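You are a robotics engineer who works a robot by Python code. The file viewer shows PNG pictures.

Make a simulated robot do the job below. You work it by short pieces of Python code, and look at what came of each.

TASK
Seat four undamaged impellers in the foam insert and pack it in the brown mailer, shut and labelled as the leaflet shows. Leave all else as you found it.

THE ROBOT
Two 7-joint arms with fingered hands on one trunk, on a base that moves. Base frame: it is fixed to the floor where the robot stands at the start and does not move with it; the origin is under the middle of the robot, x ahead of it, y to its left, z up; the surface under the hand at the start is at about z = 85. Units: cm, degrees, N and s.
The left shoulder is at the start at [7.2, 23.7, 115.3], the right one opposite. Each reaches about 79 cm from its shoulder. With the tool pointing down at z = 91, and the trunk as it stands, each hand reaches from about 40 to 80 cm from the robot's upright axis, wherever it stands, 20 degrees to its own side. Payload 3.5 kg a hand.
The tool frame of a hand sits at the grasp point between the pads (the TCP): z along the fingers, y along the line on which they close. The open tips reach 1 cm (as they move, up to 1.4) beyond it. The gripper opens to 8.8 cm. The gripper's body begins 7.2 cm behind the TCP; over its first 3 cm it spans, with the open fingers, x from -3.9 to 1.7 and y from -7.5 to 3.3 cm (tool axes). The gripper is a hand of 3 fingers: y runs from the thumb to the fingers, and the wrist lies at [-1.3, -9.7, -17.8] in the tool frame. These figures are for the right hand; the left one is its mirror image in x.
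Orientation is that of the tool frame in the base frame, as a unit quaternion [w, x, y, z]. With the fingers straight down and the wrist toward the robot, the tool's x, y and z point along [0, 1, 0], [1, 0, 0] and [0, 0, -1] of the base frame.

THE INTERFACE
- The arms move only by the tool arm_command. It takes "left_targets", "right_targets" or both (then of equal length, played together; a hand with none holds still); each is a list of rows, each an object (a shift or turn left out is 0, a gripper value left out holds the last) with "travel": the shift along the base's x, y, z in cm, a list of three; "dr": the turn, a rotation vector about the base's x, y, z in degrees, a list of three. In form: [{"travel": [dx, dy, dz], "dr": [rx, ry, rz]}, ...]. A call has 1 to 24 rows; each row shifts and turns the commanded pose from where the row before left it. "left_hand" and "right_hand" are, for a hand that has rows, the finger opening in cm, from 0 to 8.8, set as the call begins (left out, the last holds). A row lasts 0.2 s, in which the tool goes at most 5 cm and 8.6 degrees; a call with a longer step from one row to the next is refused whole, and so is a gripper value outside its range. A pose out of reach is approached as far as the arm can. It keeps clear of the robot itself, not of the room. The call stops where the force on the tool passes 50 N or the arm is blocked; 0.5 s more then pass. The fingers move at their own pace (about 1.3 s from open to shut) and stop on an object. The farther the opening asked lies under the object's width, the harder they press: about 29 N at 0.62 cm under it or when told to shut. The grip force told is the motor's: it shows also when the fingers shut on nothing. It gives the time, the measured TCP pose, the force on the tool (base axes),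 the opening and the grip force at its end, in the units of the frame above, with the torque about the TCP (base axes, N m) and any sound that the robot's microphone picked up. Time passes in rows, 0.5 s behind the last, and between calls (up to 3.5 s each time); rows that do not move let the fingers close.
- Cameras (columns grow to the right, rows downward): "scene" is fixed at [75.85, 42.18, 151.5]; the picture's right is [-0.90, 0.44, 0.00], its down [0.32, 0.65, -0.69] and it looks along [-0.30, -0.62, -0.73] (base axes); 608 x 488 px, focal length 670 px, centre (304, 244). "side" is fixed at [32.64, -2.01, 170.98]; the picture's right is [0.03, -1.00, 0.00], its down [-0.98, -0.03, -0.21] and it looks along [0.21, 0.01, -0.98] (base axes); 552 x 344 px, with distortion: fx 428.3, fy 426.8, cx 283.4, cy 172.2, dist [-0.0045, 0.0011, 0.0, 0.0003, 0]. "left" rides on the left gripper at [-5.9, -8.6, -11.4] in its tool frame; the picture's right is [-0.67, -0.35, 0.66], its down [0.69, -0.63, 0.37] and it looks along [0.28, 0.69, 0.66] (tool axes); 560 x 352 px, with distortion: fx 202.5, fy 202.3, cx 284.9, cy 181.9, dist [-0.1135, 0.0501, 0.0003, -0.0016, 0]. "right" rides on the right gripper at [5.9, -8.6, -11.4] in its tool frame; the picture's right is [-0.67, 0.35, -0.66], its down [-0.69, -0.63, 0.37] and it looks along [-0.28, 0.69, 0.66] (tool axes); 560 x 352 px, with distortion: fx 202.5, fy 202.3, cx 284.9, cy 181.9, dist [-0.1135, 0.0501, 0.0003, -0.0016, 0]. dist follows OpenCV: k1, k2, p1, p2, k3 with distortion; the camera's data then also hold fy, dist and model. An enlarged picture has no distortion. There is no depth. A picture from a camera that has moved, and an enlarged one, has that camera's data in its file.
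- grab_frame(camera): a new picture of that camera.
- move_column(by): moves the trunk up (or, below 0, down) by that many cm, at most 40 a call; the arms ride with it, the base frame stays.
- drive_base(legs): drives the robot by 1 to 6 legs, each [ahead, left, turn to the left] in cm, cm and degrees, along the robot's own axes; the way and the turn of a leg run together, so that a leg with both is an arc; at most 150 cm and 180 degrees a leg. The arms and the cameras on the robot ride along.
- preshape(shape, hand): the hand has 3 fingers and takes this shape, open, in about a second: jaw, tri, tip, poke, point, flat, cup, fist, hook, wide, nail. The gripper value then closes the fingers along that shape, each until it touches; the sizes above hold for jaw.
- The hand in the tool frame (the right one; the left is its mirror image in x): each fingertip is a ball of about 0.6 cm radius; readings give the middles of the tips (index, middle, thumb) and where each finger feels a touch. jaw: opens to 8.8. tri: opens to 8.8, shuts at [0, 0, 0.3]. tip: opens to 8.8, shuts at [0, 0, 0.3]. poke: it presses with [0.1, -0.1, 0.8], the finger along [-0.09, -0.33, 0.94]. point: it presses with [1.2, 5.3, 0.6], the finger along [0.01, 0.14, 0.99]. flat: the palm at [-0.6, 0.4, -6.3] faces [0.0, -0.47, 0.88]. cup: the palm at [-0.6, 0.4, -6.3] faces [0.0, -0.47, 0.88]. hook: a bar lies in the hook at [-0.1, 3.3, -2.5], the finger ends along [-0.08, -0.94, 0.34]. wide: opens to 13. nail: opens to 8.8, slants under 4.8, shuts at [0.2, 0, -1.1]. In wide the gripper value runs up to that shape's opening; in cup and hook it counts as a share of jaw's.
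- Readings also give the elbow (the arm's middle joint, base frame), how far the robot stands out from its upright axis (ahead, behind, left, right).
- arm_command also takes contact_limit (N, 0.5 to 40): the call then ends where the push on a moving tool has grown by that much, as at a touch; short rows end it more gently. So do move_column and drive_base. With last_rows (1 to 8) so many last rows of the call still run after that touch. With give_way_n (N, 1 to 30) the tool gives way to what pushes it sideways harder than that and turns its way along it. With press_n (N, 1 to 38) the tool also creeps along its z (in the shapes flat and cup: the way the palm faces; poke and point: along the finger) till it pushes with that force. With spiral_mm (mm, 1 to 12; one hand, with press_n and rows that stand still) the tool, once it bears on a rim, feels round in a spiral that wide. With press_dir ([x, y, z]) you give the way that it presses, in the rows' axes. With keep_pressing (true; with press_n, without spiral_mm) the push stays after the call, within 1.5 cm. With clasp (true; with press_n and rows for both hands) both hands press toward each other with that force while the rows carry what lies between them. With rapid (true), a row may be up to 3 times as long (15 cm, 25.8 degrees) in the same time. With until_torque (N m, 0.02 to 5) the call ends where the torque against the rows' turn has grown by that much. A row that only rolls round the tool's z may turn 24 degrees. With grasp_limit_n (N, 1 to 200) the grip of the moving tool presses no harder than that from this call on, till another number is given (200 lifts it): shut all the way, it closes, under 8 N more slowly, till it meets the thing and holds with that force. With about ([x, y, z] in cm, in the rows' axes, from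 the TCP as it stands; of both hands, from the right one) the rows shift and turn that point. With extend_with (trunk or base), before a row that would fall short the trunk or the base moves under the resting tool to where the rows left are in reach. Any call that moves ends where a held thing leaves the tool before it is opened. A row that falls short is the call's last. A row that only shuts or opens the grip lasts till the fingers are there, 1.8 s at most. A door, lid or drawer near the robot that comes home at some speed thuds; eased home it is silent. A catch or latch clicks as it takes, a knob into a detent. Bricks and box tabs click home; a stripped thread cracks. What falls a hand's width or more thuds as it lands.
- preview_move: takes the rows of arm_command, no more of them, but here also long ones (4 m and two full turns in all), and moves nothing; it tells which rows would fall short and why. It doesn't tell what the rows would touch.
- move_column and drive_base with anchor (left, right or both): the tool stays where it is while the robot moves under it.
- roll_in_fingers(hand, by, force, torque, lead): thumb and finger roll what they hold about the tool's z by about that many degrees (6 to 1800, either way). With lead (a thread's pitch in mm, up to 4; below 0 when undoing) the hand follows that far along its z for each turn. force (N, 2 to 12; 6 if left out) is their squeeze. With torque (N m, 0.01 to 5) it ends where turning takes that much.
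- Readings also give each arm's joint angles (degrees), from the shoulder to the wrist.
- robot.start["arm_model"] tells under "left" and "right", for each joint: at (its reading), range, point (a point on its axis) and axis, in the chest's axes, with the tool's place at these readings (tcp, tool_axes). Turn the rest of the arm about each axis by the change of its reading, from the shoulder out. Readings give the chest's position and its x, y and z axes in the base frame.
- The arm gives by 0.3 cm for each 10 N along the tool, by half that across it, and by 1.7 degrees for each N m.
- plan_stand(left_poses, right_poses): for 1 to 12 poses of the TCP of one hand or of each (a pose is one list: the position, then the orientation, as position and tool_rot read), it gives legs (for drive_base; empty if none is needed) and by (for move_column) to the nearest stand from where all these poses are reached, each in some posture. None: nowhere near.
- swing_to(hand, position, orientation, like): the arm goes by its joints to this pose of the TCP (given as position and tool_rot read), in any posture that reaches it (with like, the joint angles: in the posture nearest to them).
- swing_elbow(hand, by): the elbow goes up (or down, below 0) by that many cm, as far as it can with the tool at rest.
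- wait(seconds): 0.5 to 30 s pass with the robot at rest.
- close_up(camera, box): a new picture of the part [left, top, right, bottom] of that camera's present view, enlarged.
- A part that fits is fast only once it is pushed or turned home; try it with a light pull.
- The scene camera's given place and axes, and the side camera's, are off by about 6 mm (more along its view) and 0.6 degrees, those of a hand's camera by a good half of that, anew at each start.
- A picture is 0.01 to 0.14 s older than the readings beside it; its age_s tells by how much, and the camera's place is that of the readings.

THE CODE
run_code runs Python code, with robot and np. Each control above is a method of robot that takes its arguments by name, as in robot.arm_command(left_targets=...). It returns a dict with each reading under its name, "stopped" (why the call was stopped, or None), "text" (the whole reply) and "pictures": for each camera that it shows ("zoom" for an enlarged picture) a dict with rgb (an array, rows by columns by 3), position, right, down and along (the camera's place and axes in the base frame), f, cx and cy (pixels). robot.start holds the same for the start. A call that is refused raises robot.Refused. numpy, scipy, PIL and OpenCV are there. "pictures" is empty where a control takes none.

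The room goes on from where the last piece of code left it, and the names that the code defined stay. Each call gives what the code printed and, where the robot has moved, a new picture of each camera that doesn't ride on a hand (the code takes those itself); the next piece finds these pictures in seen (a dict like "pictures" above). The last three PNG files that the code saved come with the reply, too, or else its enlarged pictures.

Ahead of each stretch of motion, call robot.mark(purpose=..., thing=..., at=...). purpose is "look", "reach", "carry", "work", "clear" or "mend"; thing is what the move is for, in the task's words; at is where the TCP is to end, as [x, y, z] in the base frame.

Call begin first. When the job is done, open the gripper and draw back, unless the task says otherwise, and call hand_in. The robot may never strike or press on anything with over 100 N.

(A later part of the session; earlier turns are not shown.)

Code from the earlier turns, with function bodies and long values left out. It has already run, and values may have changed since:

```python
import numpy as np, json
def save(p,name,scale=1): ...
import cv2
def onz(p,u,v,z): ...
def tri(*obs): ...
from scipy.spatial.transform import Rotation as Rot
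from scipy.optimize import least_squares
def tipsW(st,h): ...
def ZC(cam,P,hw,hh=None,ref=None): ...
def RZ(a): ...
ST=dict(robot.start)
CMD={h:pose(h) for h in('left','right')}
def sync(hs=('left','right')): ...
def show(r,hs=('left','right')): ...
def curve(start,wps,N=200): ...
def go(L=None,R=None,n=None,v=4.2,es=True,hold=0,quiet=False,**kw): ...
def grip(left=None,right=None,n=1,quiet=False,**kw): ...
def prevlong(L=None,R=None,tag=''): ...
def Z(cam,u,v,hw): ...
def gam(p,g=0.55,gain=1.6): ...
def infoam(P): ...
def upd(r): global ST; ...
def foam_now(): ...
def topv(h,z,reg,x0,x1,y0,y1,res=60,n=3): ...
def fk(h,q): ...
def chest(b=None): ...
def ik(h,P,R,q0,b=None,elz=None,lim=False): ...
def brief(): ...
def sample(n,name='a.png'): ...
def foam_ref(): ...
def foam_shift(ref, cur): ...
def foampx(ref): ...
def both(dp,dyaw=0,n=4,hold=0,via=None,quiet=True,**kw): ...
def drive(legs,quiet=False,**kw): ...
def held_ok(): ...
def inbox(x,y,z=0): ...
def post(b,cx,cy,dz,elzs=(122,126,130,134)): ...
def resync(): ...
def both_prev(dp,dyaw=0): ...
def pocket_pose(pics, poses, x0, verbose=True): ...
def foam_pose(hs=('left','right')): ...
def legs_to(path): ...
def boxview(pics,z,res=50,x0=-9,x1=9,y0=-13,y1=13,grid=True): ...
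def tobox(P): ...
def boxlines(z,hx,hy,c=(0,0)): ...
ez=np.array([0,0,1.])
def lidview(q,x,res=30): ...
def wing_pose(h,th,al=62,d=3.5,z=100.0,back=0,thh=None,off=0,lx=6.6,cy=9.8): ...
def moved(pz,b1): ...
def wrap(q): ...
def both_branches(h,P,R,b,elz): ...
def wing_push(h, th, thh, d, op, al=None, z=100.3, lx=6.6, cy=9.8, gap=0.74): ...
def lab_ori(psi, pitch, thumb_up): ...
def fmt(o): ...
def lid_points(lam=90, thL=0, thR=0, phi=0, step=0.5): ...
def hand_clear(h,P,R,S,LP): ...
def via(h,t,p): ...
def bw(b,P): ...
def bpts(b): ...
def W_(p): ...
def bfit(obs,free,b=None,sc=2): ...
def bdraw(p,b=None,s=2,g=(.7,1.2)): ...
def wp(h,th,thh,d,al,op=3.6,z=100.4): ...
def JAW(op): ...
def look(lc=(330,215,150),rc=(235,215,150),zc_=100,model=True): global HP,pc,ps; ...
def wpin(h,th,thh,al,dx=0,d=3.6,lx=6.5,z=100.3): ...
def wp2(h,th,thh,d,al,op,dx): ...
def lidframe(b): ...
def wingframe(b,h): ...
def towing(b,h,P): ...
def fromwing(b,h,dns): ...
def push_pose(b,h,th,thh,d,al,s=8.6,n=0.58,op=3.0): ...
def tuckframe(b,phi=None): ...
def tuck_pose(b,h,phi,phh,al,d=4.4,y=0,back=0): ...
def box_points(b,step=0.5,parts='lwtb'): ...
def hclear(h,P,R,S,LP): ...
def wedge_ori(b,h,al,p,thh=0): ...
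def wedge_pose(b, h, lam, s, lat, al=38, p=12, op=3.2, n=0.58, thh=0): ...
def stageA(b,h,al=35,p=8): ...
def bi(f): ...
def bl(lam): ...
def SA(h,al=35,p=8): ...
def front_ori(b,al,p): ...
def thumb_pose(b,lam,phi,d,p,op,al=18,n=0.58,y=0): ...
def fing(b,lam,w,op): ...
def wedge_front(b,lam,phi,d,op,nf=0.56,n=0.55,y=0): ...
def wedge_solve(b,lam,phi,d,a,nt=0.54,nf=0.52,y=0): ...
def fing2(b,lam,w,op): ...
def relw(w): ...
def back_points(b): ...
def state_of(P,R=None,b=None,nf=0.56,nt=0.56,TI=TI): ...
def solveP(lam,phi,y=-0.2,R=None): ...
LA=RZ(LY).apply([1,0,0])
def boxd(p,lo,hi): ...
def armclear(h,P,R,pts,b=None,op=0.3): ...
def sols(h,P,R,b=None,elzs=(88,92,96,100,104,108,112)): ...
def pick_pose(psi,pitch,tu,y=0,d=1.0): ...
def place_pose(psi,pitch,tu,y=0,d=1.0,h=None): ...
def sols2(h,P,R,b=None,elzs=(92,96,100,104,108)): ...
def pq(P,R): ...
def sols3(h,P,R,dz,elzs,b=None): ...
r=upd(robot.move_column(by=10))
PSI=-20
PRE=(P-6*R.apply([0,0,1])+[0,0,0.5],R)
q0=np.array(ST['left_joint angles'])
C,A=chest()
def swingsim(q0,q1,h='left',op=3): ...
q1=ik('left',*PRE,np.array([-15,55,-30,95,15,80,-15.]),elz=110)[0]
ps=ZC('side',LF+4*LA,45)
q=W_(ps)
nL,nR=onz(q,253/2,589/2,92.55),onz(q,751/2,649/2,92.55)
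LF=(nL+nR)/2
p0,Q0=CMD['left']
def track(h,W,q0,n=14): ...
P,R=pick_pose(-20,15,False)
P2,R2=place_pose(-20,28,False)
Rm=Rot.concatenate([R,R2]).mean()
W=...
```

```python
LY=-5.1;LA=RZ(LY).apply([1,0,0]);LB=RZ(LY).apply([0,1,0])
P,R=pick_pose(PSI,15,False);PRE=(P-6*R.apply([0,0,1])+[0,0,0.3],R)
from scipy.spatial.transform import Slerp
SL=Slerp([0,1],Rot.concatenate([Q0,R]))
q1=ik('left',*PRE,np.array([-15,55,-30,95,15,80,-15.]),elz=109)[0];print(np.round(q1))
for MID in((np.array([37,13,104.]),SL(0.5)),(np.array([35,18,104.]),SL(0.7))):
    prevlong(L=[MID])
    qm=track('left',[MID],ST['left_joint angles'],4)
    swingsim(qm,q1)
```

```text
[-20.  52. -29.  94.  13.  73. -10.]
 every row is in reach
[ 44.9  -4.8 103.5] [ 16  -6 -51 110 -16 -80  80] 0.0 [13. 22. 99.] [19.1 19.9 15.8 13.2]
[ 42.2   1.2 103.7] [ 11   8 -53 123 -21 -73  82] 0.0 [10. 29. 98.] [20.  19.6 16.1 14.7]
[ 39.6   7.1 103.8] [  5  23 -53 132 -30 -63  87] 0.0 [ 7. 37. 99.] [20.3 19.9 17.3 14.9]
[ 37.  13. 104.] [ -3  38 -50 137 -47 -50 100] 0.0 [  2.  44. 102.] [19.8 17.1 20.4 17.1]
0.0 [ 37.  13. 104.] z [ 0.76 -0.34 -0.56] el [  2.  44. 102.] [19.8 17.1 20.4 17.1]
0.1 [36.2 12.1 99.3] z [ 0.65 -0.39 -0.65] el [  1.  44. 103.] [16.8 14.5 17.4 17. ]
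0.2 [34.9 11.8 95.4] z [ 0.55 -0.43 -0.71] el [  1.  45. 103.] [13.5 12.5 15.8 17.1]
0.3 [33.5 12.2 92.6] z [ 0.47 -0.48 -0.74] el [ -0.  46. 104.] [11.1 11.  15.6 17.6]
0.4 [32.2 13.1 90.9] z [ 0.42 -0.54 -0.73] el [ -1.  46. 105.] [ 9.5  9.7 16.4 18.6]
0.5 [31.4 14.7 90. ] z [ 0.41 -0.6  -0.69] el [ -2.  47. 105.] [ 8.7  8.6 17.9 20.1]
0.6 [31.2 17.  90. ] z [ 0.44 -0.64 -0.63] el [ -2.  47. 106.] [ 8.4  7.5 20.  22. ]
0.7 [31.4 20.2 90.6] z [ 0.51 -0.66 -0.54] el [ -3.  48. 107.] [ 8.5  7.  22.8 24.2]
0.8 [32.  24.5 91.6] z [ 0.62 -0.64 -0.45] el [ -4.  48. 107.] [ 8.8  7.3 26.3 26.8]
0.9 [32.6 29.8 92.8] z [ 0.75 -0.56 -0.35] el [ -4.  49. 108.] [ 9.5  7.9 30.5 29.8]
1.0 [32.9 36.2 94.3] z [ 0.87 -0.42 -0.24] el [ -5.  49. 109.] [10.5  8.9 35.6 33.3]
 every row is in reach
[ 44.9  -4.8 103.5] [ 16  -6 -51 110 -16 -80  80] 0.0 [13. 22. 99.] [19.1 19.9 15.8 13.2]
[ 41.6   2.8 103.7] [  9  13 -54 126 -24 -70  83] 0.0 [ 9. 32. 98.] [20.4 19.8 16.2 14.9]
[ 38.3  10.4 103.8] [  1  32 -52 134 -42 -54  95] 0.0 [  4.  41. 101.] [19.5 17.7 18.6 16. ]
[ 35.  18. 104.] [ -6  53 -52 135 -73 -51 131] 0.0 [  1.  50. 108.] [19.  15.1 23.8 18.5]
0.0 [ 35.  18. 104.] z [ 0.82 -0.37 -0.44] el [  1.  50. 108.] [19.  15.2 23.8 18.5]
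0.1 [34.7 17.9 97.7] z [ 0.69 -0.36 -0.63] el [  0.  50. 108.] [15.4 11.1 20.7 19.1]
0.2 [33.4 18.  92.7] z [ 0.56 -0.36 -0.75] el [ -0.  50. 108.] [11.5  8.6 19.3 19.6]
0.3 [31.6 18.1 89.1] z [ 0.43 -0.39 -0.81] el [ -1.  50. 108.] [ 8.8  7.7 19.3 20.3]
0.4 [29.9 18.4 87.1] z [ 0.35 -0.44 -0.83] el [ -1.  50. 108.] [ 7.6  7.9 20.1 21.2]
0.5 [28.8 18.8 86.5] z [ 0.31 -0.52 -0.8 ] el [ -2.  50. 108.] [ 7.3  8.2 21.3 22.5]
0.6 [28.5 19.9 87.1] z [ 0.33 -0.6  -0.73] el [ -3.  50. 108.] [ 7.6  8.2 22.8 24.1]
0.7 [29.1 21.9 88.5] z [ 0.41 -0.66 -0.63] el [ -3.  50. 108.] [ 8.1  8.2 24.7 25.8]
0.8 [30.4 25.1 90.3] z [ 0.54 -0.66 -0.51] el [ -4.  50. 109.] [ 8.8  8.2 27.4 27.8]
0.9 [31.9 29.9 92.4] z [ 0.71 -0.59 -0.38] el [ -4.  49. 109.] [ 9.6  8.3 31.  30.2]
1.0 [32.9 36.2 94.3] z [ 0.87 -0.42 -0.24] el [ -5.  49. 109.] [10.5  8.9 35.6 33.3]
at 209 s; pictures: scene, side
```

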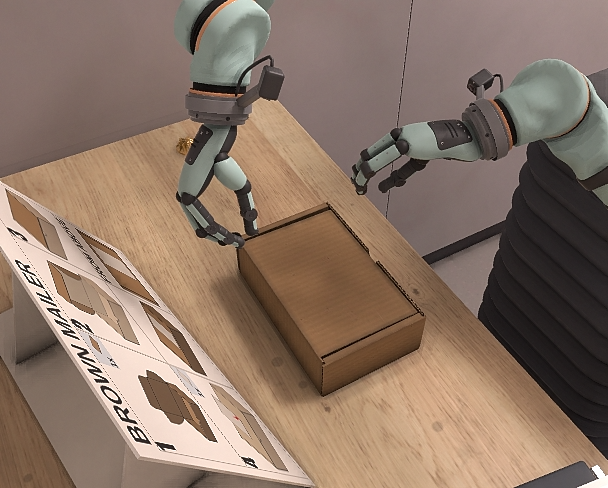

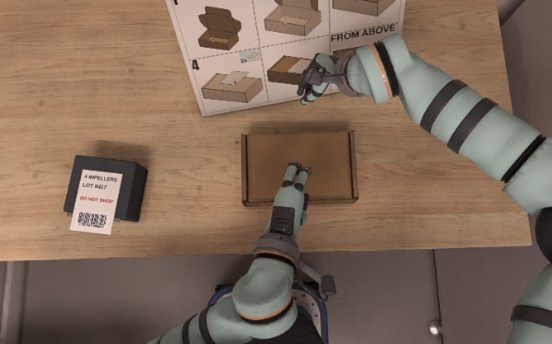

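```python
PRE=(P-6.5*R.apply([0,0,1])+[0,0,0.3],R)
q1=ik('left',*PRE,np.array([-15,55,-30,95,15,80,-15.]),elz=109)[0]
MID=(np.array([37,12.5,104.5]),SL(0.42))
robot.mark(purpose='reach',thing='label',at=[float(x) for x in P])
r=go(L=[MID],v=4.6,left_hand=3.4)
qm=np.array(ST['left_joint angles']);C,A=chest()
pp=np.array([A.apply(fk('left',qm+(q1-qm)*u)[0])+C for u in np.linspace(0,1,15)]);print(np.round(pp,1))
ok=all((p[0]<34.2 or p[2]>94.5) and p[2]>88.5 for p in pp) and not r['stopped']
if ok:
    r=upd(robot.swing_to(hand='left',position=[float(x) for x in PRE[0]],orientation=pq(*PRE)[3:],like=[float(x) for x in q1]));CMD['left']=PRE;show(r,['left'])
    pl=Z('left',320,190,150);ps=ZC('side',LF,70)
    save(cv2.resize(gam(pl,.7,1.2).astype(np.uint8),None,fx=2,fy=2,interpolation=cv2.INTER_CUBIC),'a.png');save(cv2.resize(ps['rgb'],None,fx=2,fy=2,interpolation=cv2.INTER_CUBIC),'b.png')
```

```text
t 210.6 stopped: None
  left [ 37.01  12.68 104.48] err [ 0.01  0.18 -0.02] [ 0.06 -0.19  0.03] F [-0.2, -1.1, 0.2] T [0.03, -0.01, -0.02] open 3.33 grip 0.0
    left_fingertips: [[-0.49, 2.32, 0.26], [0.91, 2.34, 0.28], [0.04, -2.27, 0.23]]
    left_joint angles: [-0.9, 37.0, -51.7, 139.8, -38.0, -57.1, 95.1]
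    left_elbow: [3.23, 43.55, 102.11]
    left joints allow a turn about the tool's z of: [190.0, -50.0]
    robot x, y, heading: [3.79, 3.36, 3.4]
    chest position: [1.46, 3.07, 127.56]
    stops so far: 3
[[ 36.8  12.6 104.9]
 [ 36.4  11.8 101.6]
 [ 35.8  11.4  98.7]
 [ 35.   11.3  96.2]
 [ 34.2  11.6  94.2]
 [ 33.4  12.2  92.7]
 [ 32.7  13.1  91.6]
 [ 32.3  14.4  91. ]
 [ 32.   16.1  90.7]
 [ 32.   18.2  90.8]
 [ 32.1  20.9  91.1]
 [ 32.4  24.   91.7]
 [ 32.6  27.7  92.5]
 [ 32.7  31.9  93.4]
 [ 32.5  36.5  94.4]]
Traceback (most recent call last):
  File "code183", line 10, in <module>
    r=upd(robot.swing_to(hand='left',position=[float(x) for x in PRE[0]],orientation=pq(*PRE)[3:],like=[float(x) for x in q1]));CMD['left']=PRE;show(r,['left'])
          ~~~~~~~~~~~~~~^^^^^^^^^^^^^^^^^^^^^^^^^^^^^^^^^^^^^^^^^^^^^^^^^^^^^^^^^^^^^^^^^^^^^^^^^^^^^^^^^^^^^^^^^^^^^^^^^^^^^^
Refused: it found no way there; nothing moved
at 211 s; pictures: scene, side
```

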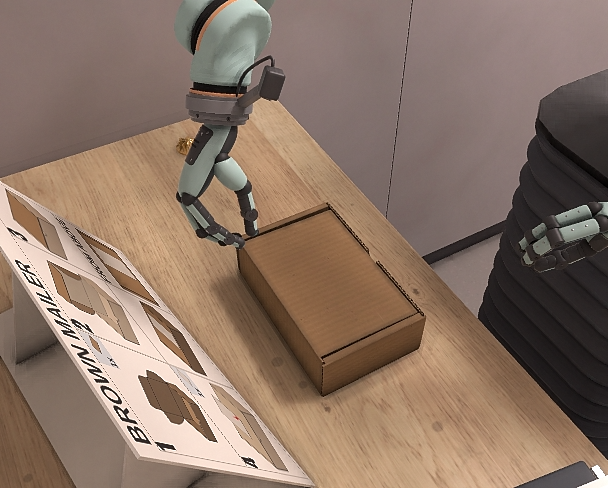

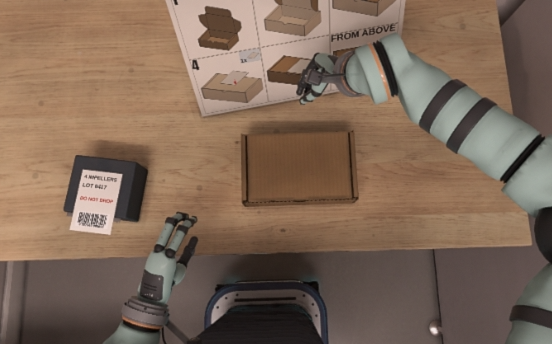

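```python
qm=np.array(ST['left_joint angles']);C,A=chest()
def FKW(q,h='left'):
    p,Rr,pts=fk(h,q);return A.apply(p)+C,A*Rr,A.apply(pts)+C
# joint path: wrist joints linear, arm joints chosen so that the TCP runs on a straight, level line
def jpath(qa,qb,n=12,bow=np.zeros(3)):
    pa,pb=FKW(qa)[0],FKW(qb)[0];out=[]
    for u in np.linspace(0,1,n+1)[1:]:
        q=qa+(qb-qa)*u;tgt=pa+(pb-pa)*u+bow*np.sin(np.pi*u)
        f=lambda x:np.r_[FKW(np.r_[x,q[4:]])[0]-tgt,(x-q[:4])*0.02,np.maximum(0,x[3]-138)*1.0]
        x=least_squares(f,q[:4]).x;out.append(np.r_[x,q[4:]])
    return out
P2,R2=place_pose(PSI,28,False);Rm=Rot.concatenate([R,R2]).mean()
TAIL=[(P,R),(P+[0,0,7],R),(np.array([41,16,100.5]),Rm),(P2+[0,0,6],R2),(P2,R2)]
for bow in([0,0,0],[0,2,-4]):
    Q=jpath(qm,q1,12,np.array(bow,float));W=[]
    for q in Q:
        p,Rr,pts=FKW(q);W.append((p,Rr));print(np.round(q).astype(int),np.round(p,1),np.round(Rr.apply([0,0,1]),2),np.round(pts[3]),armclear('left',p,Rr,pts))
    prevlong(L=W+TAIL)
```

```text
[-19  16 -38 138 -34 -46  86] [ 37.1  14.3 103.5] [ 0.71 -0.37 -0.6 ] [-6. 33. 99.] [20.4 16.  20.7 15.5]
[-21  21 -32 138 -30 -35  78] [ 36.7  16.4 102.7] [ 0.7  -0.38 -0.6 ] [ -7.  36. 100.] [19.6 14.5 21.5 18.1]
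[-19  38 -29 138 -26 -25  69] [ 36.   18.5 102. ] [ 0.67 -0.37 -0.64] [ -5.  44. 104.] [19.3 13.8 22.7 20.1]
[-15  53 -27 137 -21 -14  60] [ 35.4  20.5 101.4] [ 0.63 -0.37 -0.68] [ -3.  50. 109.] [19.2 13.2 24.  23.4]
[-18  55 -22 133 -17  -3  52] [ 35.   22.5 100.5] [ 0.62 -0.39 -0.68] [ -4.  51. 110.] [18.4 12.3 25.1 25.6]
[-20  57 -19 129 -13   8  43] [34.7 24.5 99.6] [ 0.62 -0.42 -0.66] [ -5.  51. 111.] [17.4 11.6 26.4 27.8]
[-22  57 -18 124  -9  19  34] [34.3 26.5 98.7] [ 0.62 -0.46 -0.63] [ -5.  51. 112.] [16.2 10.8 27.9 29.7]
[-23  58 -18 118  -5  30  26] [33.9 28.5 97.9] [ 0.64 -0.5  -0.58] [ -5.  52. 112.] [14.9 10.1 29.5 31.4]
[-23  57 -19 112  -1  40  17] [33.6 30.5 97. ] [ 0.68 -0.52 -0.52] [ -6.  51. 112.] [13.6  9.5 31.2 32.6]
[-23  56 -21 106   3  51   8] [33.2 32.5 96.1] [ 0.73 -0.52 -0.44] [ -6.  51. 111.] [12.4  9.1 33.  33.4]
[-22  54 -24 100   8  62   0] [32.8 34.5 95.3] [ 0.8  -0.49 -0.34] [ -6.  50. 110.] [11.5  9.  34.6 33.6]
[-21  52 -27  94  12  73  -9] [32.5 36.5 94.4] [ 0.87 -0.42 -0.24] [ -6.  49. 109.] [10.8  9.4 36.1 33.4]
 left hand would fall short: row 16 (row 16: the arm would meet the robot's body; short by 15.0 cm and 5.0 degrees; another posture of the arm reaches the last pose; with extend_with the robot looks for a place from which the rows are in reach)
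[-16  25 -39 138 -34 -46  86] [ 36.9  14.9 102.6] [ 0.7  -0.34 -0.63] [ -4.  38. 100.] [19.8 15.3 20.5 16.8]
[-13  40 -36 138 -30 -35  78] [ 36.3  17.5 101. ] [ 0.66 -0.32 -0.68] [ -3.  45. 104.] [18.7 13.5 21.3 19.4]
[-13  51 -33 136 -26 -25  69] [35.8 20.  99.4] [ 0.62 -0.31 -0.72] [ -2.  49. 108.] [17.6 11.8 22.1 22.1]
[-15  54 -28 133 -21 -14  60] [35.4 22.3 97.9] [ 0.6  -0.31 -0.74] [ -3.  51. 109.] [16.3 10.3 23.2 24.5]
[-18  57 -24 129 -17  -3  52] [35.  24.5 96.6] [ 0.58 -0.34 -0.74] [ -3.  51. 111.] [15.1  9.2 24.5 27. ]
[-19  58 -22 124 -13   8  43] [34.7 26.5 95.6] [ 0.57 -0.37 -0.73] [ -4.  52. 112.] [14.   8.5 26.1 29.2]
[-21  59 -21 119  -9  19  34] [34.3 28.5 94.9] [ 0.58 -0.42 -0.7 ] [ -4.  52. 112.] [13.1  8.  27.9 31.2]
[-22  59 -20 113  -5  30  26] [33.9 30.3 94.4] [ 0.61 -0.46 -0.65] [ -5.  52. 112.] [12.4  7.8 29.8 32.7]
[-22  58 -21 108  -1  40  17] [33.6 32.  94.2] [ 0.66 -0.49 -0.57] [ -5.  52. 112.] [11.8  7.8 31.6 33.6]
[-22  56 -22 103   3  51   8] [33.2 33.5 94.2] [ 0.72 -0.5  -0.47] [ -5.  51. 111.] [11.3  8.1 33.3 34. ]
[-22  54 -25  98   8  62   0] [32.8 35.1 94.3] [ 0.8  -0.48 -0.36] [ -6.  50. 110.] [11.   8.7 34.9 33.9]
[-21  52 -27  94  12  73  -9] [32.5 36.5 94.4] [ 0.87 -0.42 -0.24] [ -6.  49. 109.] [10.8  9.4 36.1 33.4]
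 left hand would fall short: row 16 (row 16: the arm would meet the robot's body; short by 13.3 cm and 4.0 degrees; another posture of the arm reaches the last pose; with extend_with the robot looks for a place from which the rows are in reach)
at 211 s; pictures: scene, side
```

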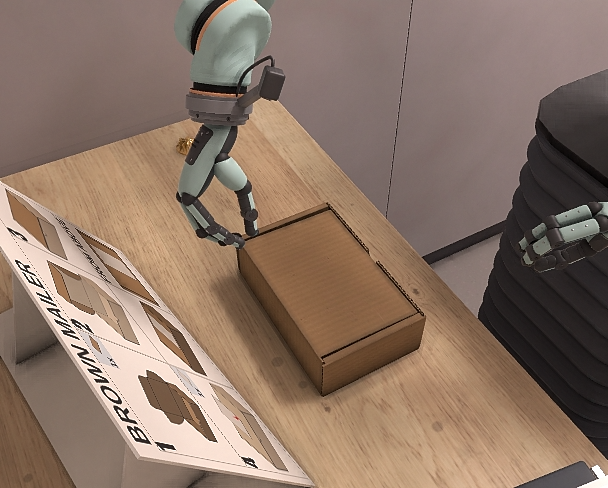

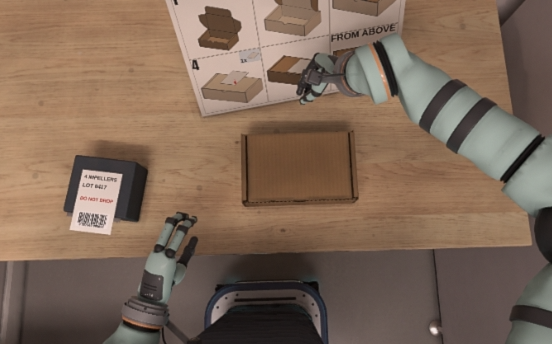

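```python
def approach(psi,pitch=15):
    P,R=pick_pose(psi,pitch,False);PRE=(P-6*R.apply([0,0,1])+[0,0,0.3],R)
    q1=ik('left',*PRE,np.array([-15,55,-30,95,15,80,-15.]),elz=109)[0]
    Q=jpath(qm,q1,10,np.array([0,1.5,-2.5]));W=[FKW(q)[:2] for q in Q][1:];W[-1]=PRE
    return W,P,R
for psi in(-20,-30,-40):
    W,P,R=approach(psi);P2,R2=place_pose(psi,28,False);Rm=Rot.concatenate([R,R2]).mean()
    for via in([41,16,100.5],[48,17,101]):
        prevlong(L=W+[(P,R),(P+[0,0,7],R),(np.array(via,float),Rm),(P2+[0,0,6],R2),(P2,R2)],tag=f'{psi} {via} n={len(W)}')
```

```text
-20 [41, 16, 100.5] n=9 left hand would fall short: row 13 (row 13: the arm would meet the robot's body; short by 11.2 cm and 4.0 degrees; another posture of the arm reaches the last pose; with extend_with the robot looks for a place from which the rows are in reach)
-20 [48, 17, 101] n=9 left hand would fall short: row 13 (row 13: the arm would meet the robot's body; short by 10.3 cm and 3.0 degrees; another posture of the arm reaches the last pose; with extend_with the robot looks for a place from which the rows are in reach)
-30 [41, 16, 100.5] n=9 left hand would fall short: row 13 (row 13: the arm would meet the robot's body; short by 4.1 cm and 1.0 degrees; another posture of the arm reaches the last pose; with extend_with the robot looks for a place from which the rows are in reach)
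-30 [48, 17, 101] n=9 left hand would fall short: row 13 (row 13: the arm would meet the robot's body; short by 3.3 cm and 1.0 degrees; another posture of the arm reaches the last pose; with extend_with the robot looks for a place from which the rows are in reach)
-40 [41, 16, 100.5] n=9 every row is in reach
-40 [48, 17, 101] n=9 every row is in reach
at 211 s; pictures: scene, side
```

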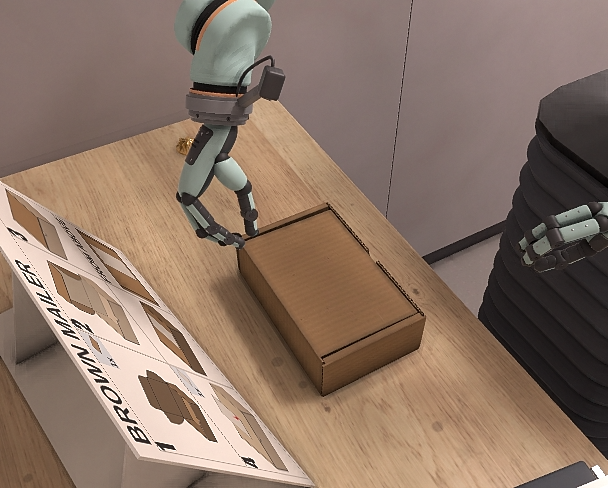

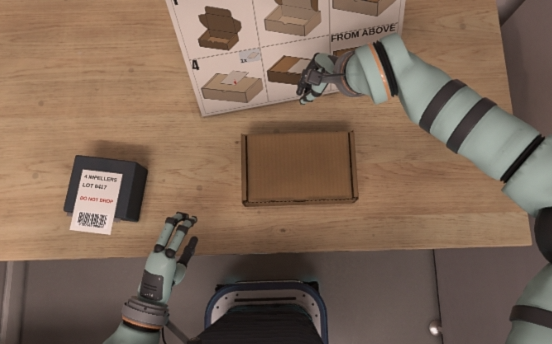

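```python
PSI=-40
W,P,R=approach(PSI);P2,R2=place_pose(PSI,30,False)
for nm,w in(('pick',(P,R)),('place',(P2,R2))):
    for s in sols3('left',*w,0,(100,104,108)):
        if s[1][5]>0: print(nm,*s)
print([np.round(w[0],1).tolist() for w in W])
robot.mark(purpose='reach',thing='label',at=[float(x) for x in P])
r=go(L=W,v=3.2)
pl=Z('left',320,190,150);ps=ZC('side',LF,70)
save(cv2.resize(gam(pl,.7,1.2).astype(np.uint8),None,fx=2,fy=2,interpolation=cv2.INTER_CUBIC),'a.png');save(cv2.resize(ps['rgb'],None,fx=2,fy=2,interpolation=cv2.INTER_CUBIC),'b.png')
```

```text
pick 100 [ -9  24   3  74 -50  85  39] 46 [  0  39 100] [ 3.2  1.7 32.5 30.9]
pick 104 [ -6  41 -22  75 -18  81  21] 60 [  2  46 104] [ 3.2  1.7 32.5 37.6]
pick 108 [  4  54 -48  75   5  87   2] 68 [  6  50 108] [ 3.2  1.7 32.5 37.6]
place 100 [ 24   9 -66  78  68  49 -51] 31 [ 17  29 100] [ 2.3 12.3  2.9 19.1]
place 104 [ 40  13 -86  78  81  71 -57] 35 [ 23  30 104] [ 2.3  9.5  2.9 21.1]
place 108 [  52   12 -103   78   89   87  -58] 34 [ 28  29 108] [ 2.3  9.4  2.9 21.2]
[[36.3, 18.5, 101.2], [36.0, 21.4, 99.6], [35.7, 24.1, 98.1], [35.5, 26.7, 96.9], [35.2, 29.2, 96.0], [34.9, 31.5, 95.2], [34.6, 33.7, 94.7], [34.3, 35.8, 94.3], [34.0, 37.9, 94.0]]
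t 214.6 stopped: None
  left [34.08 37.89 94.05] err [ 0.04 -0.    0.01] [-0.25  0.03 -0.19] F [0.4, -0.5, -0.7] T [0.0, 0.02, -0.03] open 3.33 grip 0.2
    left_fingertips: [[-0.49, 2.32, 0.26], [0.91, 2.34, 0.28], [0.04, -2.27, 0.23]]
    left_joint angles: [-15.0, 30.2, 3.7, 77.8, -44.4, 88.8, 37.5]
    left_elbow: [-3.28, 42.11, 101.89]
    left joints allow a turn about the tool's z of: [360.0, -160.0]
    robot x, y, heading: [3.79, 3.36, 3.4]
    chest position: [1.42, 3.16, 127.6]
    stops so far: 3
at 215 s; pictures: scene, side, a.png, b.png
```

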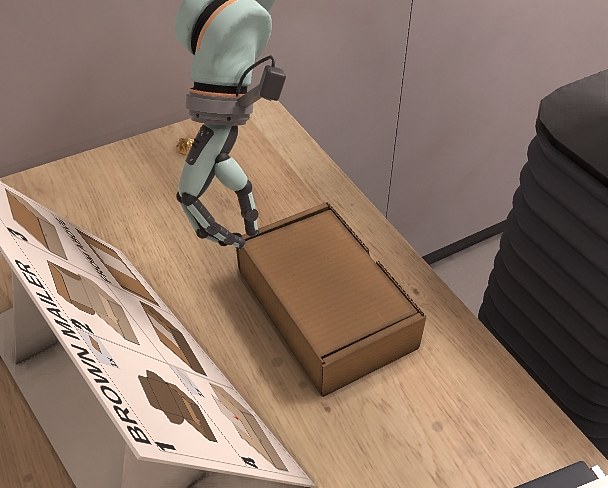

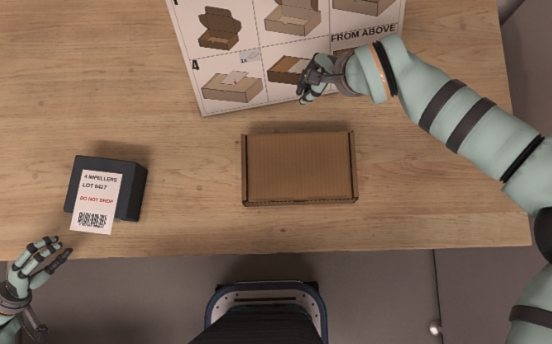

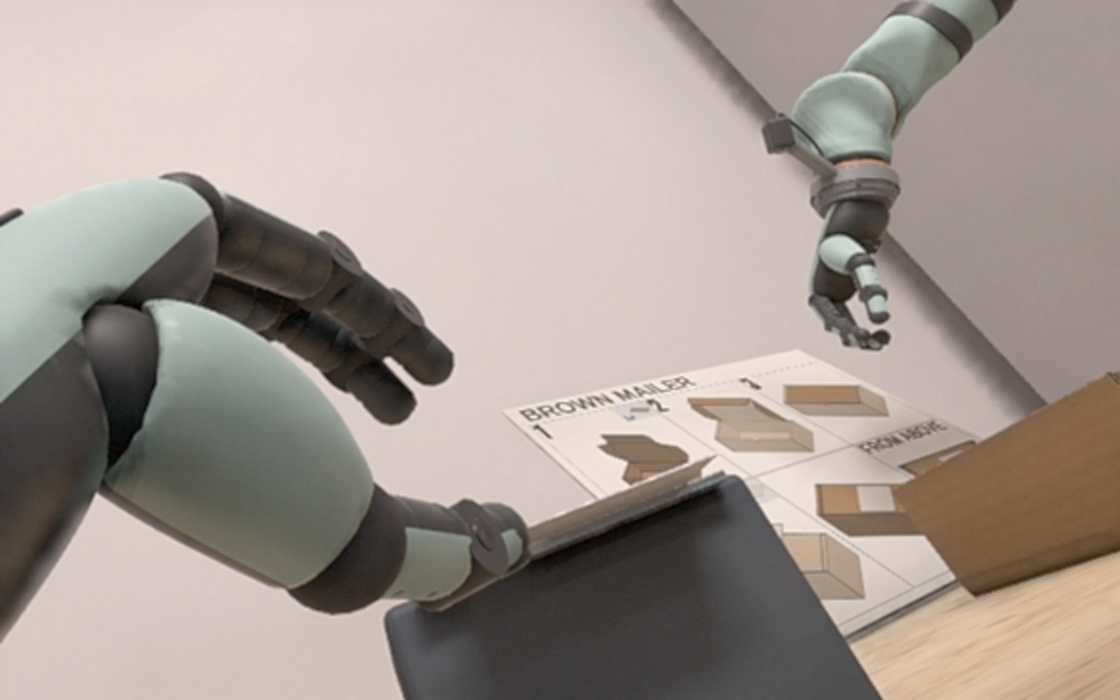

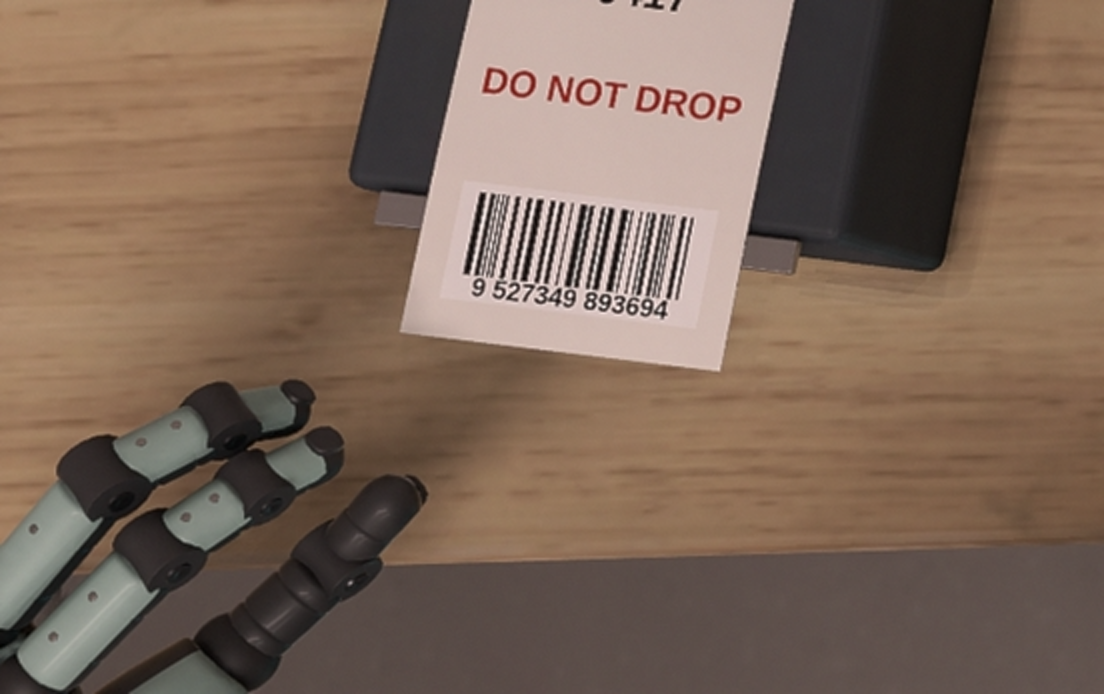

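```python
pz=Z('left',340,255,45)
save(cv2.resize(gam(pz,.7,1.2).astype(np.uint8),None,fx=2,fy=2,interpolation=cv2.INTER_CUBIC),'a.png')
print(tri((W_(pl),716/2,455/2),(W_(ps),720/2,372/2)),tri((W_(pl),722/2,473/2),(W_(ps),795/2,274/2)))
print(np.round(tipsW(ST,'left'),2))
for t,(u,v) in zip(tipsW(ST,'left'),((322,447),(293,402),(398,497))): print(np.round(onz(W_(ps),u/2,v/2,t[2])-t,2))
print(W_(pl)['position'])
```

```text
(array([36.81, 30.11, 92.43]), [0.1, 0.1]) (array([39.14, 28.63, 92.38]), [0.11, 0.11])
[[34.52 37.31 96.32]
 [35.5  38.29 96.1 ]
 [33.68 37.8  91.81]]
[ 0.18 -0.29  0.  ]
[ 0.17 -0.37  0.  ]
[ 0.04 -0.36  0.  ]
[20.16 41.92 88.82]
at 215 s; pictures: a.png
```

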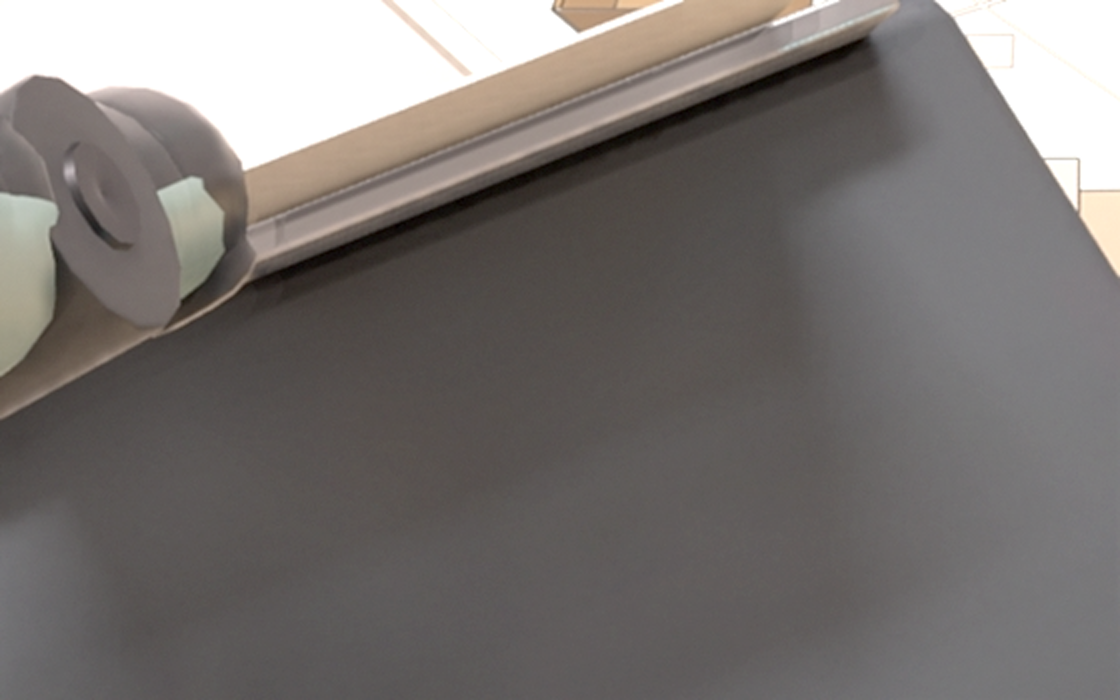

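```python
LF=np.array([37.1,33.85,92.45])
P,R=pick_pose(PSI,15,False,d=0.95);P=P+[0,0,0.18]
robot.mark(purpose='reach',thing='label',at=[float(x) for x in P])
r=go(L=[(P-2.2*R.apply([0,0,1])+[0,0,-0.15],R),(P,R)],n=6,left_hand=2.2,contact_limit=6)
print(np.round([(t-LF)@np.array([LA,LB,ez]).T for t in tipsW(ST,'left')],2))
if not r['stopped']:
    r=grip(left=0,grasp_limit_n=10)
    print(np.round([(t-LF)@np.array([LA,LB,ez]).T for t in tipsW(ST,'left')],2))
pl=Z('left',330,200,110);ps=ZC('side',LF+4*LA,70)
save(cv2.resize(gam(pl,.7,1.1).astype(np.uint8),None,fx=2,fy=2,interpolation=cv2.INTER_CUBIC),'a.png');save(cv2.resize(ps['rgb'],None,fx=2,fy=2,interpolation=cv2.INTER_CUBIC),'b.png')
```

```text
t 217.4 stopped: None
  left [38.15 33.74 92.59] err [ 0.1  -0.03 -0.04] [-0.25  0.03 -0.19] F [-0.2, 0.6, 0.1] T [0.01, -0.02, 0.01] open 2.34 grip 0.1
    left_fingertips: [[-0.48, 1.77, 0.26], [0.89, 1.65, 0.37], [-0.05, -1.75, 0.14]]
    left_joint angles: [-9.1, 25.0, 1.3, 75.1, -47.2, 84.3, 37.8]
    left_elbow: [-0.1, 40.15, 100.53]
    left joints allow a turn about the tool's z of: [360.0, -240.0]
    robot x, y, heading: [3.79, 3.36, 3.4]
    chest position: [1.44, 3.14, 127.65]
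    stops so far: 3
[[ 1.41 -0.54  1.88]
 [ 2.31  0.43  1.51]
 [ 0.67 -0.15 -1.57]]
t 219.1 stopped: None
  left [38.18 33.72 92.6 ] err [ 0.13 -0.05 -0.03] [-0.25  0.03 -0.19] F [0.1, -0.7, 1.4] T [-0.01, -0.04, 0.0] open 0.0 grip 7.7
    left_mean force: [-0.17, 0.42, 0.34]
    left_fingertips: [[-0.57, 0.34, 0.3], [0.92, 0.62, 0.32], [0.01, -0.73, 0.32]]
    left_touch: [[-0.47, -0.14, 0.34], [1.01, 0.22, 0.37], [-0.07, -0.15, 0.26]]
    left_joint angles: [-9.1, 25.0, 1.3, 75.0, -47.2, 84.3, 37.8]
    left_elbow: [-0.1, 40.15, 100.53]
    left joints allow a turn about the tool's z of: [360.0, -240.0]
    robot x, y, heading: [3.79, 3.37, 3.4]
    chest position: [1.41, 3.15, 127.65]
    stops so far: 3
[[ 1.04 -0.66  0.52]
 [ 2.06  0.46  0.53]
 [ 1.14 -0.24 -0.62]]
at 219 s; pictures: scene, side, a.png, b.png
```

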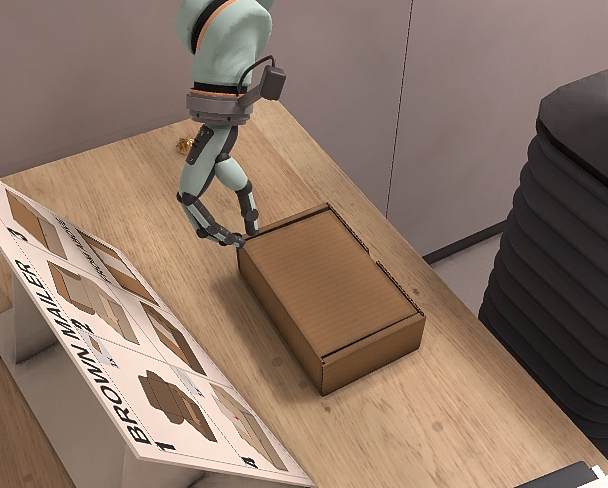

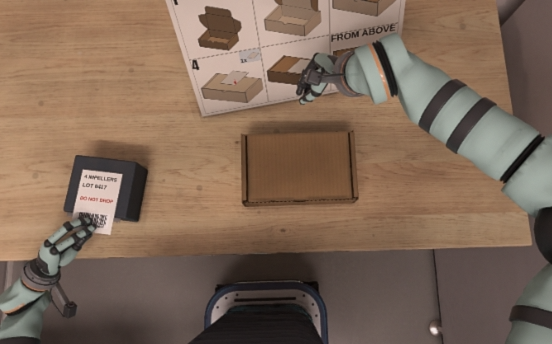

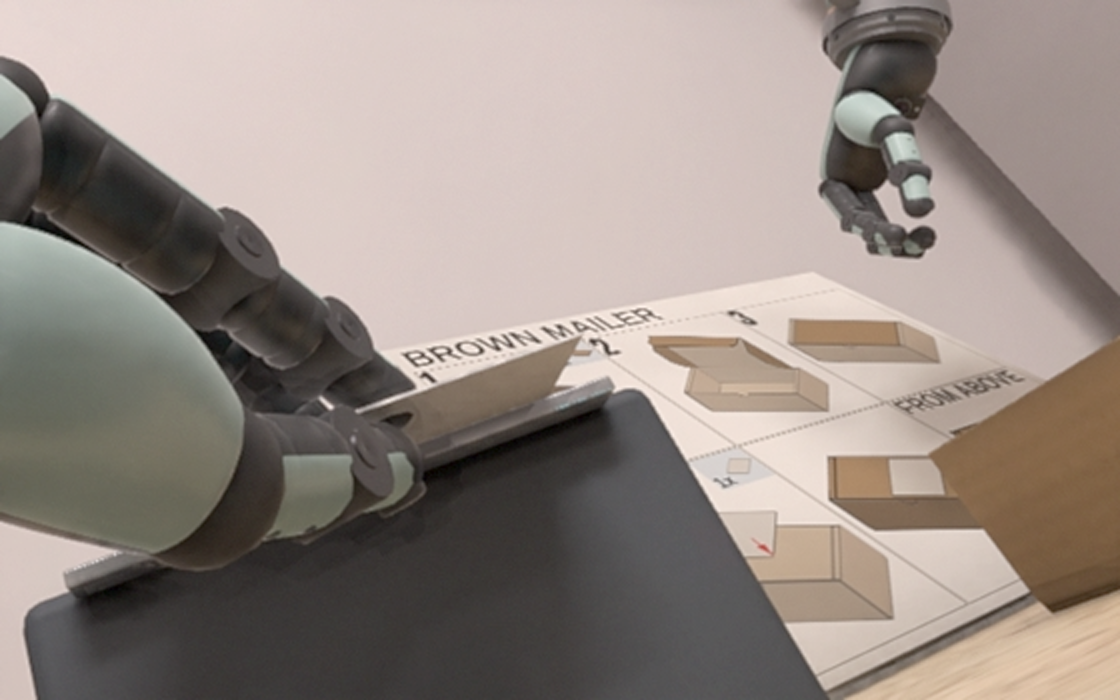

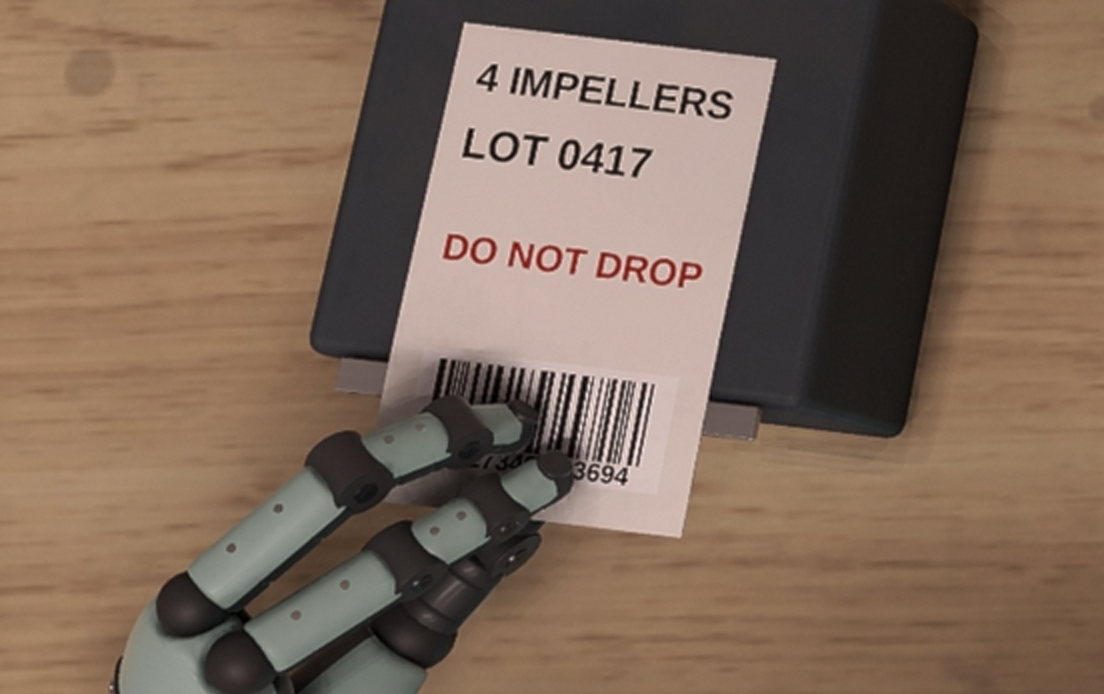

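```python
P,R=CMD['left']
robot.mark(purpose='carry',thing='label',at=[float(x) for x in P2])
r=go(L=[(P+[0,0,2.5]+0.1*LA,R)],n=5,contact_limit=5)
pl=Z('left',330,200,110);ps=ZC('side',LF+4*LA,70)
save(cv2.resize(gam(pl,.7,1.1).astype(np.uint8),None,fx=2,fy=2,interpolation=cv2.INTER_CUBIC),'a.png');save(cv2.resize(ps['rgb'],None,fx=2,fy=2,interpolation=cv2.INTER_CUBIC),'b.png')
```

```text
t 220.8 stopped: None
  left [38.3  33.79 95.1 ] err [ 0.15  0.03 -0.03] [-0.24  0.11  0.1 ] F [-0.1, -0.2, 0.3] T [-0.04, 0.01, -0.04] open 0.0 grip 6.7
    left_fingertips: [[-0.61, 0.09, 0.32], [1.02, 0.53, 0.28], [0.15, -0.66, 0.26]]
    left_touch: [[-0.49, -0.29, 0.26], [1.09, -0.02, 0.32], [0.01, -0.34, 0.29]]
    left_joint angles: [-11.1, 25.9, 2.4, 81.8, -45.6, 79.2, 42.6]
    left_elbow: [-0.82, 40.66, 100.81]
    left joints allow a turn about the tool's z of: [360.0, -230.0]
    robot x, y, heading: [3.79, 3.37, 3.4]
    chest position: [1.45, 3.14, 127.65]
    stops so far: 3
at 221 s; pictures: scene, side, a.png, b.png
```

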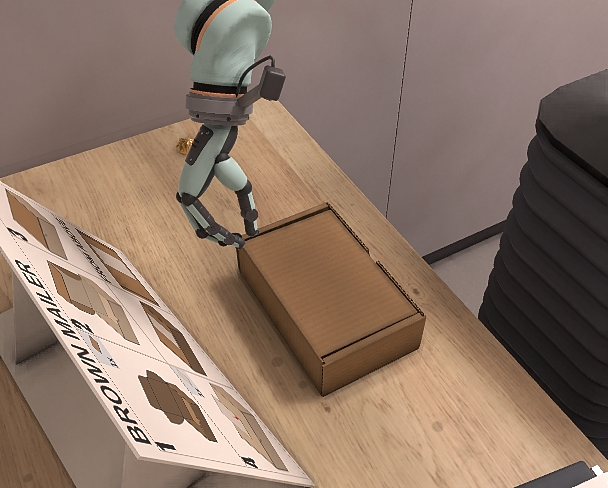

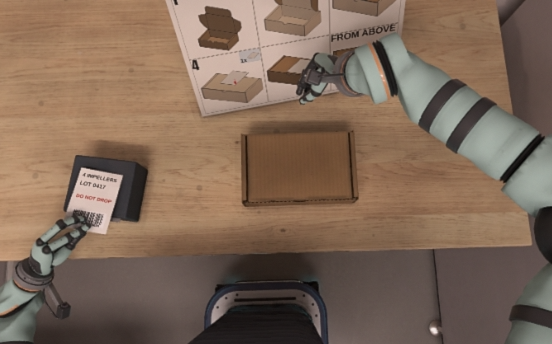

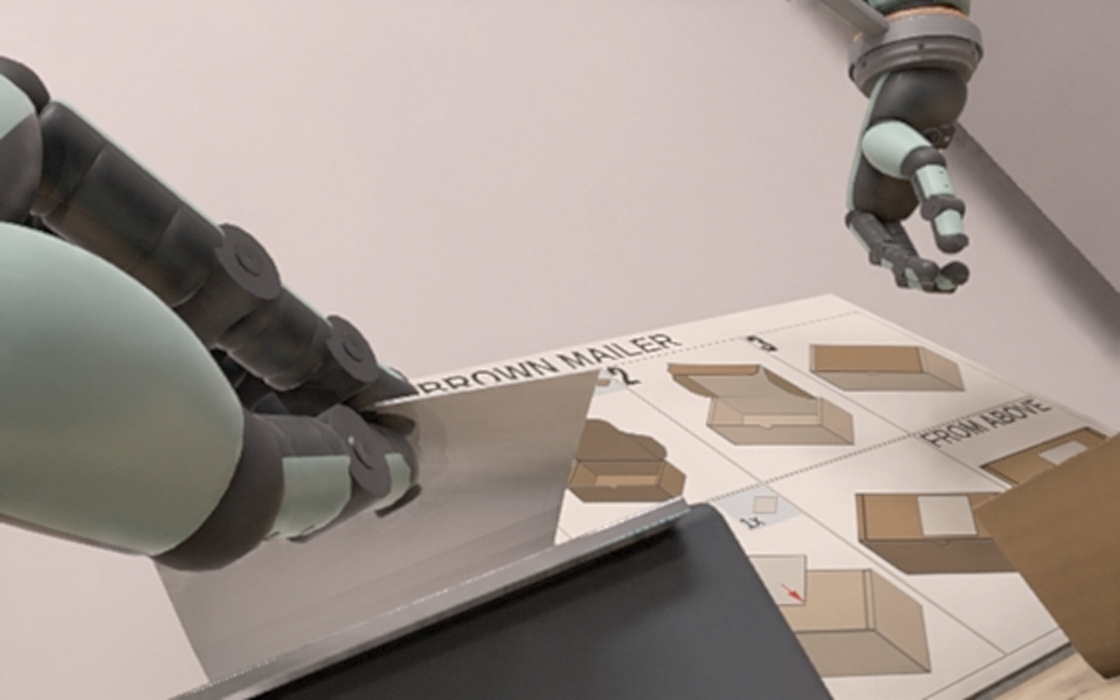

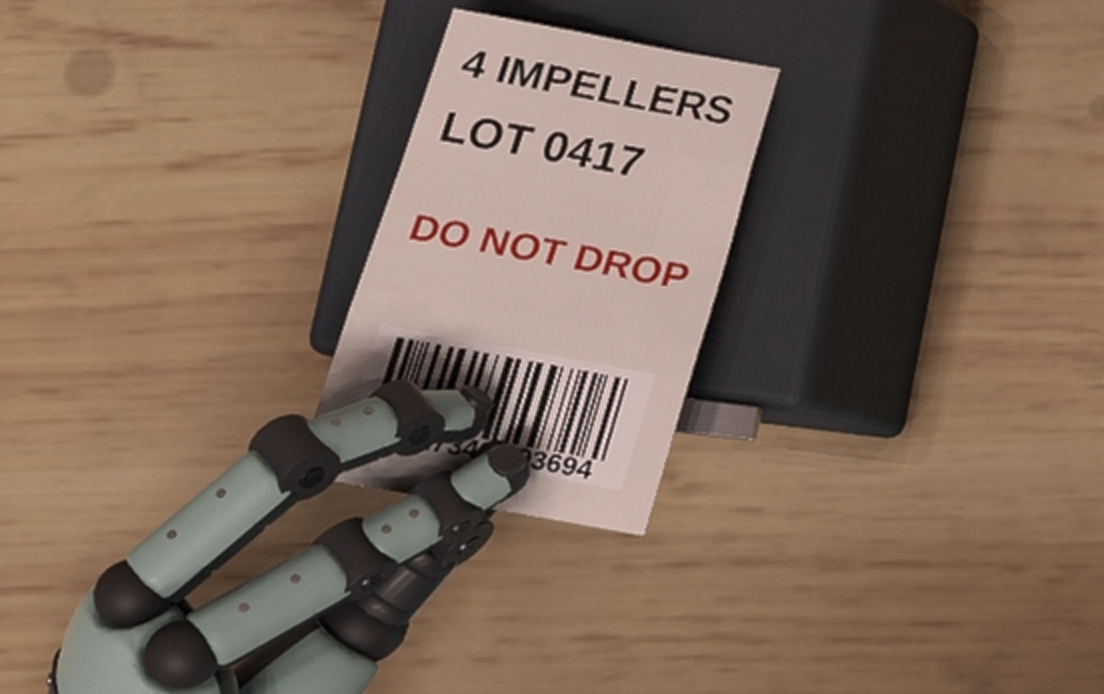

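```python
P,R=CMD['left']
W=[(P+[0.3,-0.5,5.5],R),(np.array([42,22,101.5]),R),(np.array([45,10,101.5]),RZ(4)*R)]
prevlong(L=W)
r=go(L=W[:1]+[(np.array([40.5,27,101.5]),R)],n=7)
P=CMD['left'][0]
pl=Z('left',330,215,130);ps=ZC('side',P+4*LA,70)
save(cv2.resize(gam(pl,.7,1.1).astype(np.uint8),None,fx=2,fy=2,interpolation=cv2.INTER_CUBIC),'a.png');save(cv2.resize(ps['rgb'],None,fx=2,fy=2,interpolation=cv2.INTER_CUBIC),'b.png')
```

```text
every row is in reach
t 222.7 stopped: None
  left [ 40.59  26.84 101.38] err [ 0.09 -0.16 -0.12] [-0.25  0.03 -0.19] F [0.5, -0.6, 0.1] T [0.04, -0.01, 0.01] open 0.0 grip 6.8
    left_fingertips: [[-0.52, 0.08, 0.33], [1.02, 0.53, 0.28], [0.15, -0.66, 0.26]]
    left_touch: [[-0.44, -0.25, 0.29], [1.11, 0.02, 0.33], [-0.01, -0.34, 0.33]]
    left_joint angles: [-12.2, 23.3, -1.5, 100.8, -43.8, 57.4, 54.7]
    left_elbow: [-1.53, 38.77, 100.2]
    left joints allow a turn about the tool's z of: [210.0, -150.0]
    robot x, y, heading: [3.79, 3.36, 3.4]
    chest position: [1.43, 3.13, 127.65]
    stops so far: 3
at 223 s; pictures: scene, side, a.png, b.png
```

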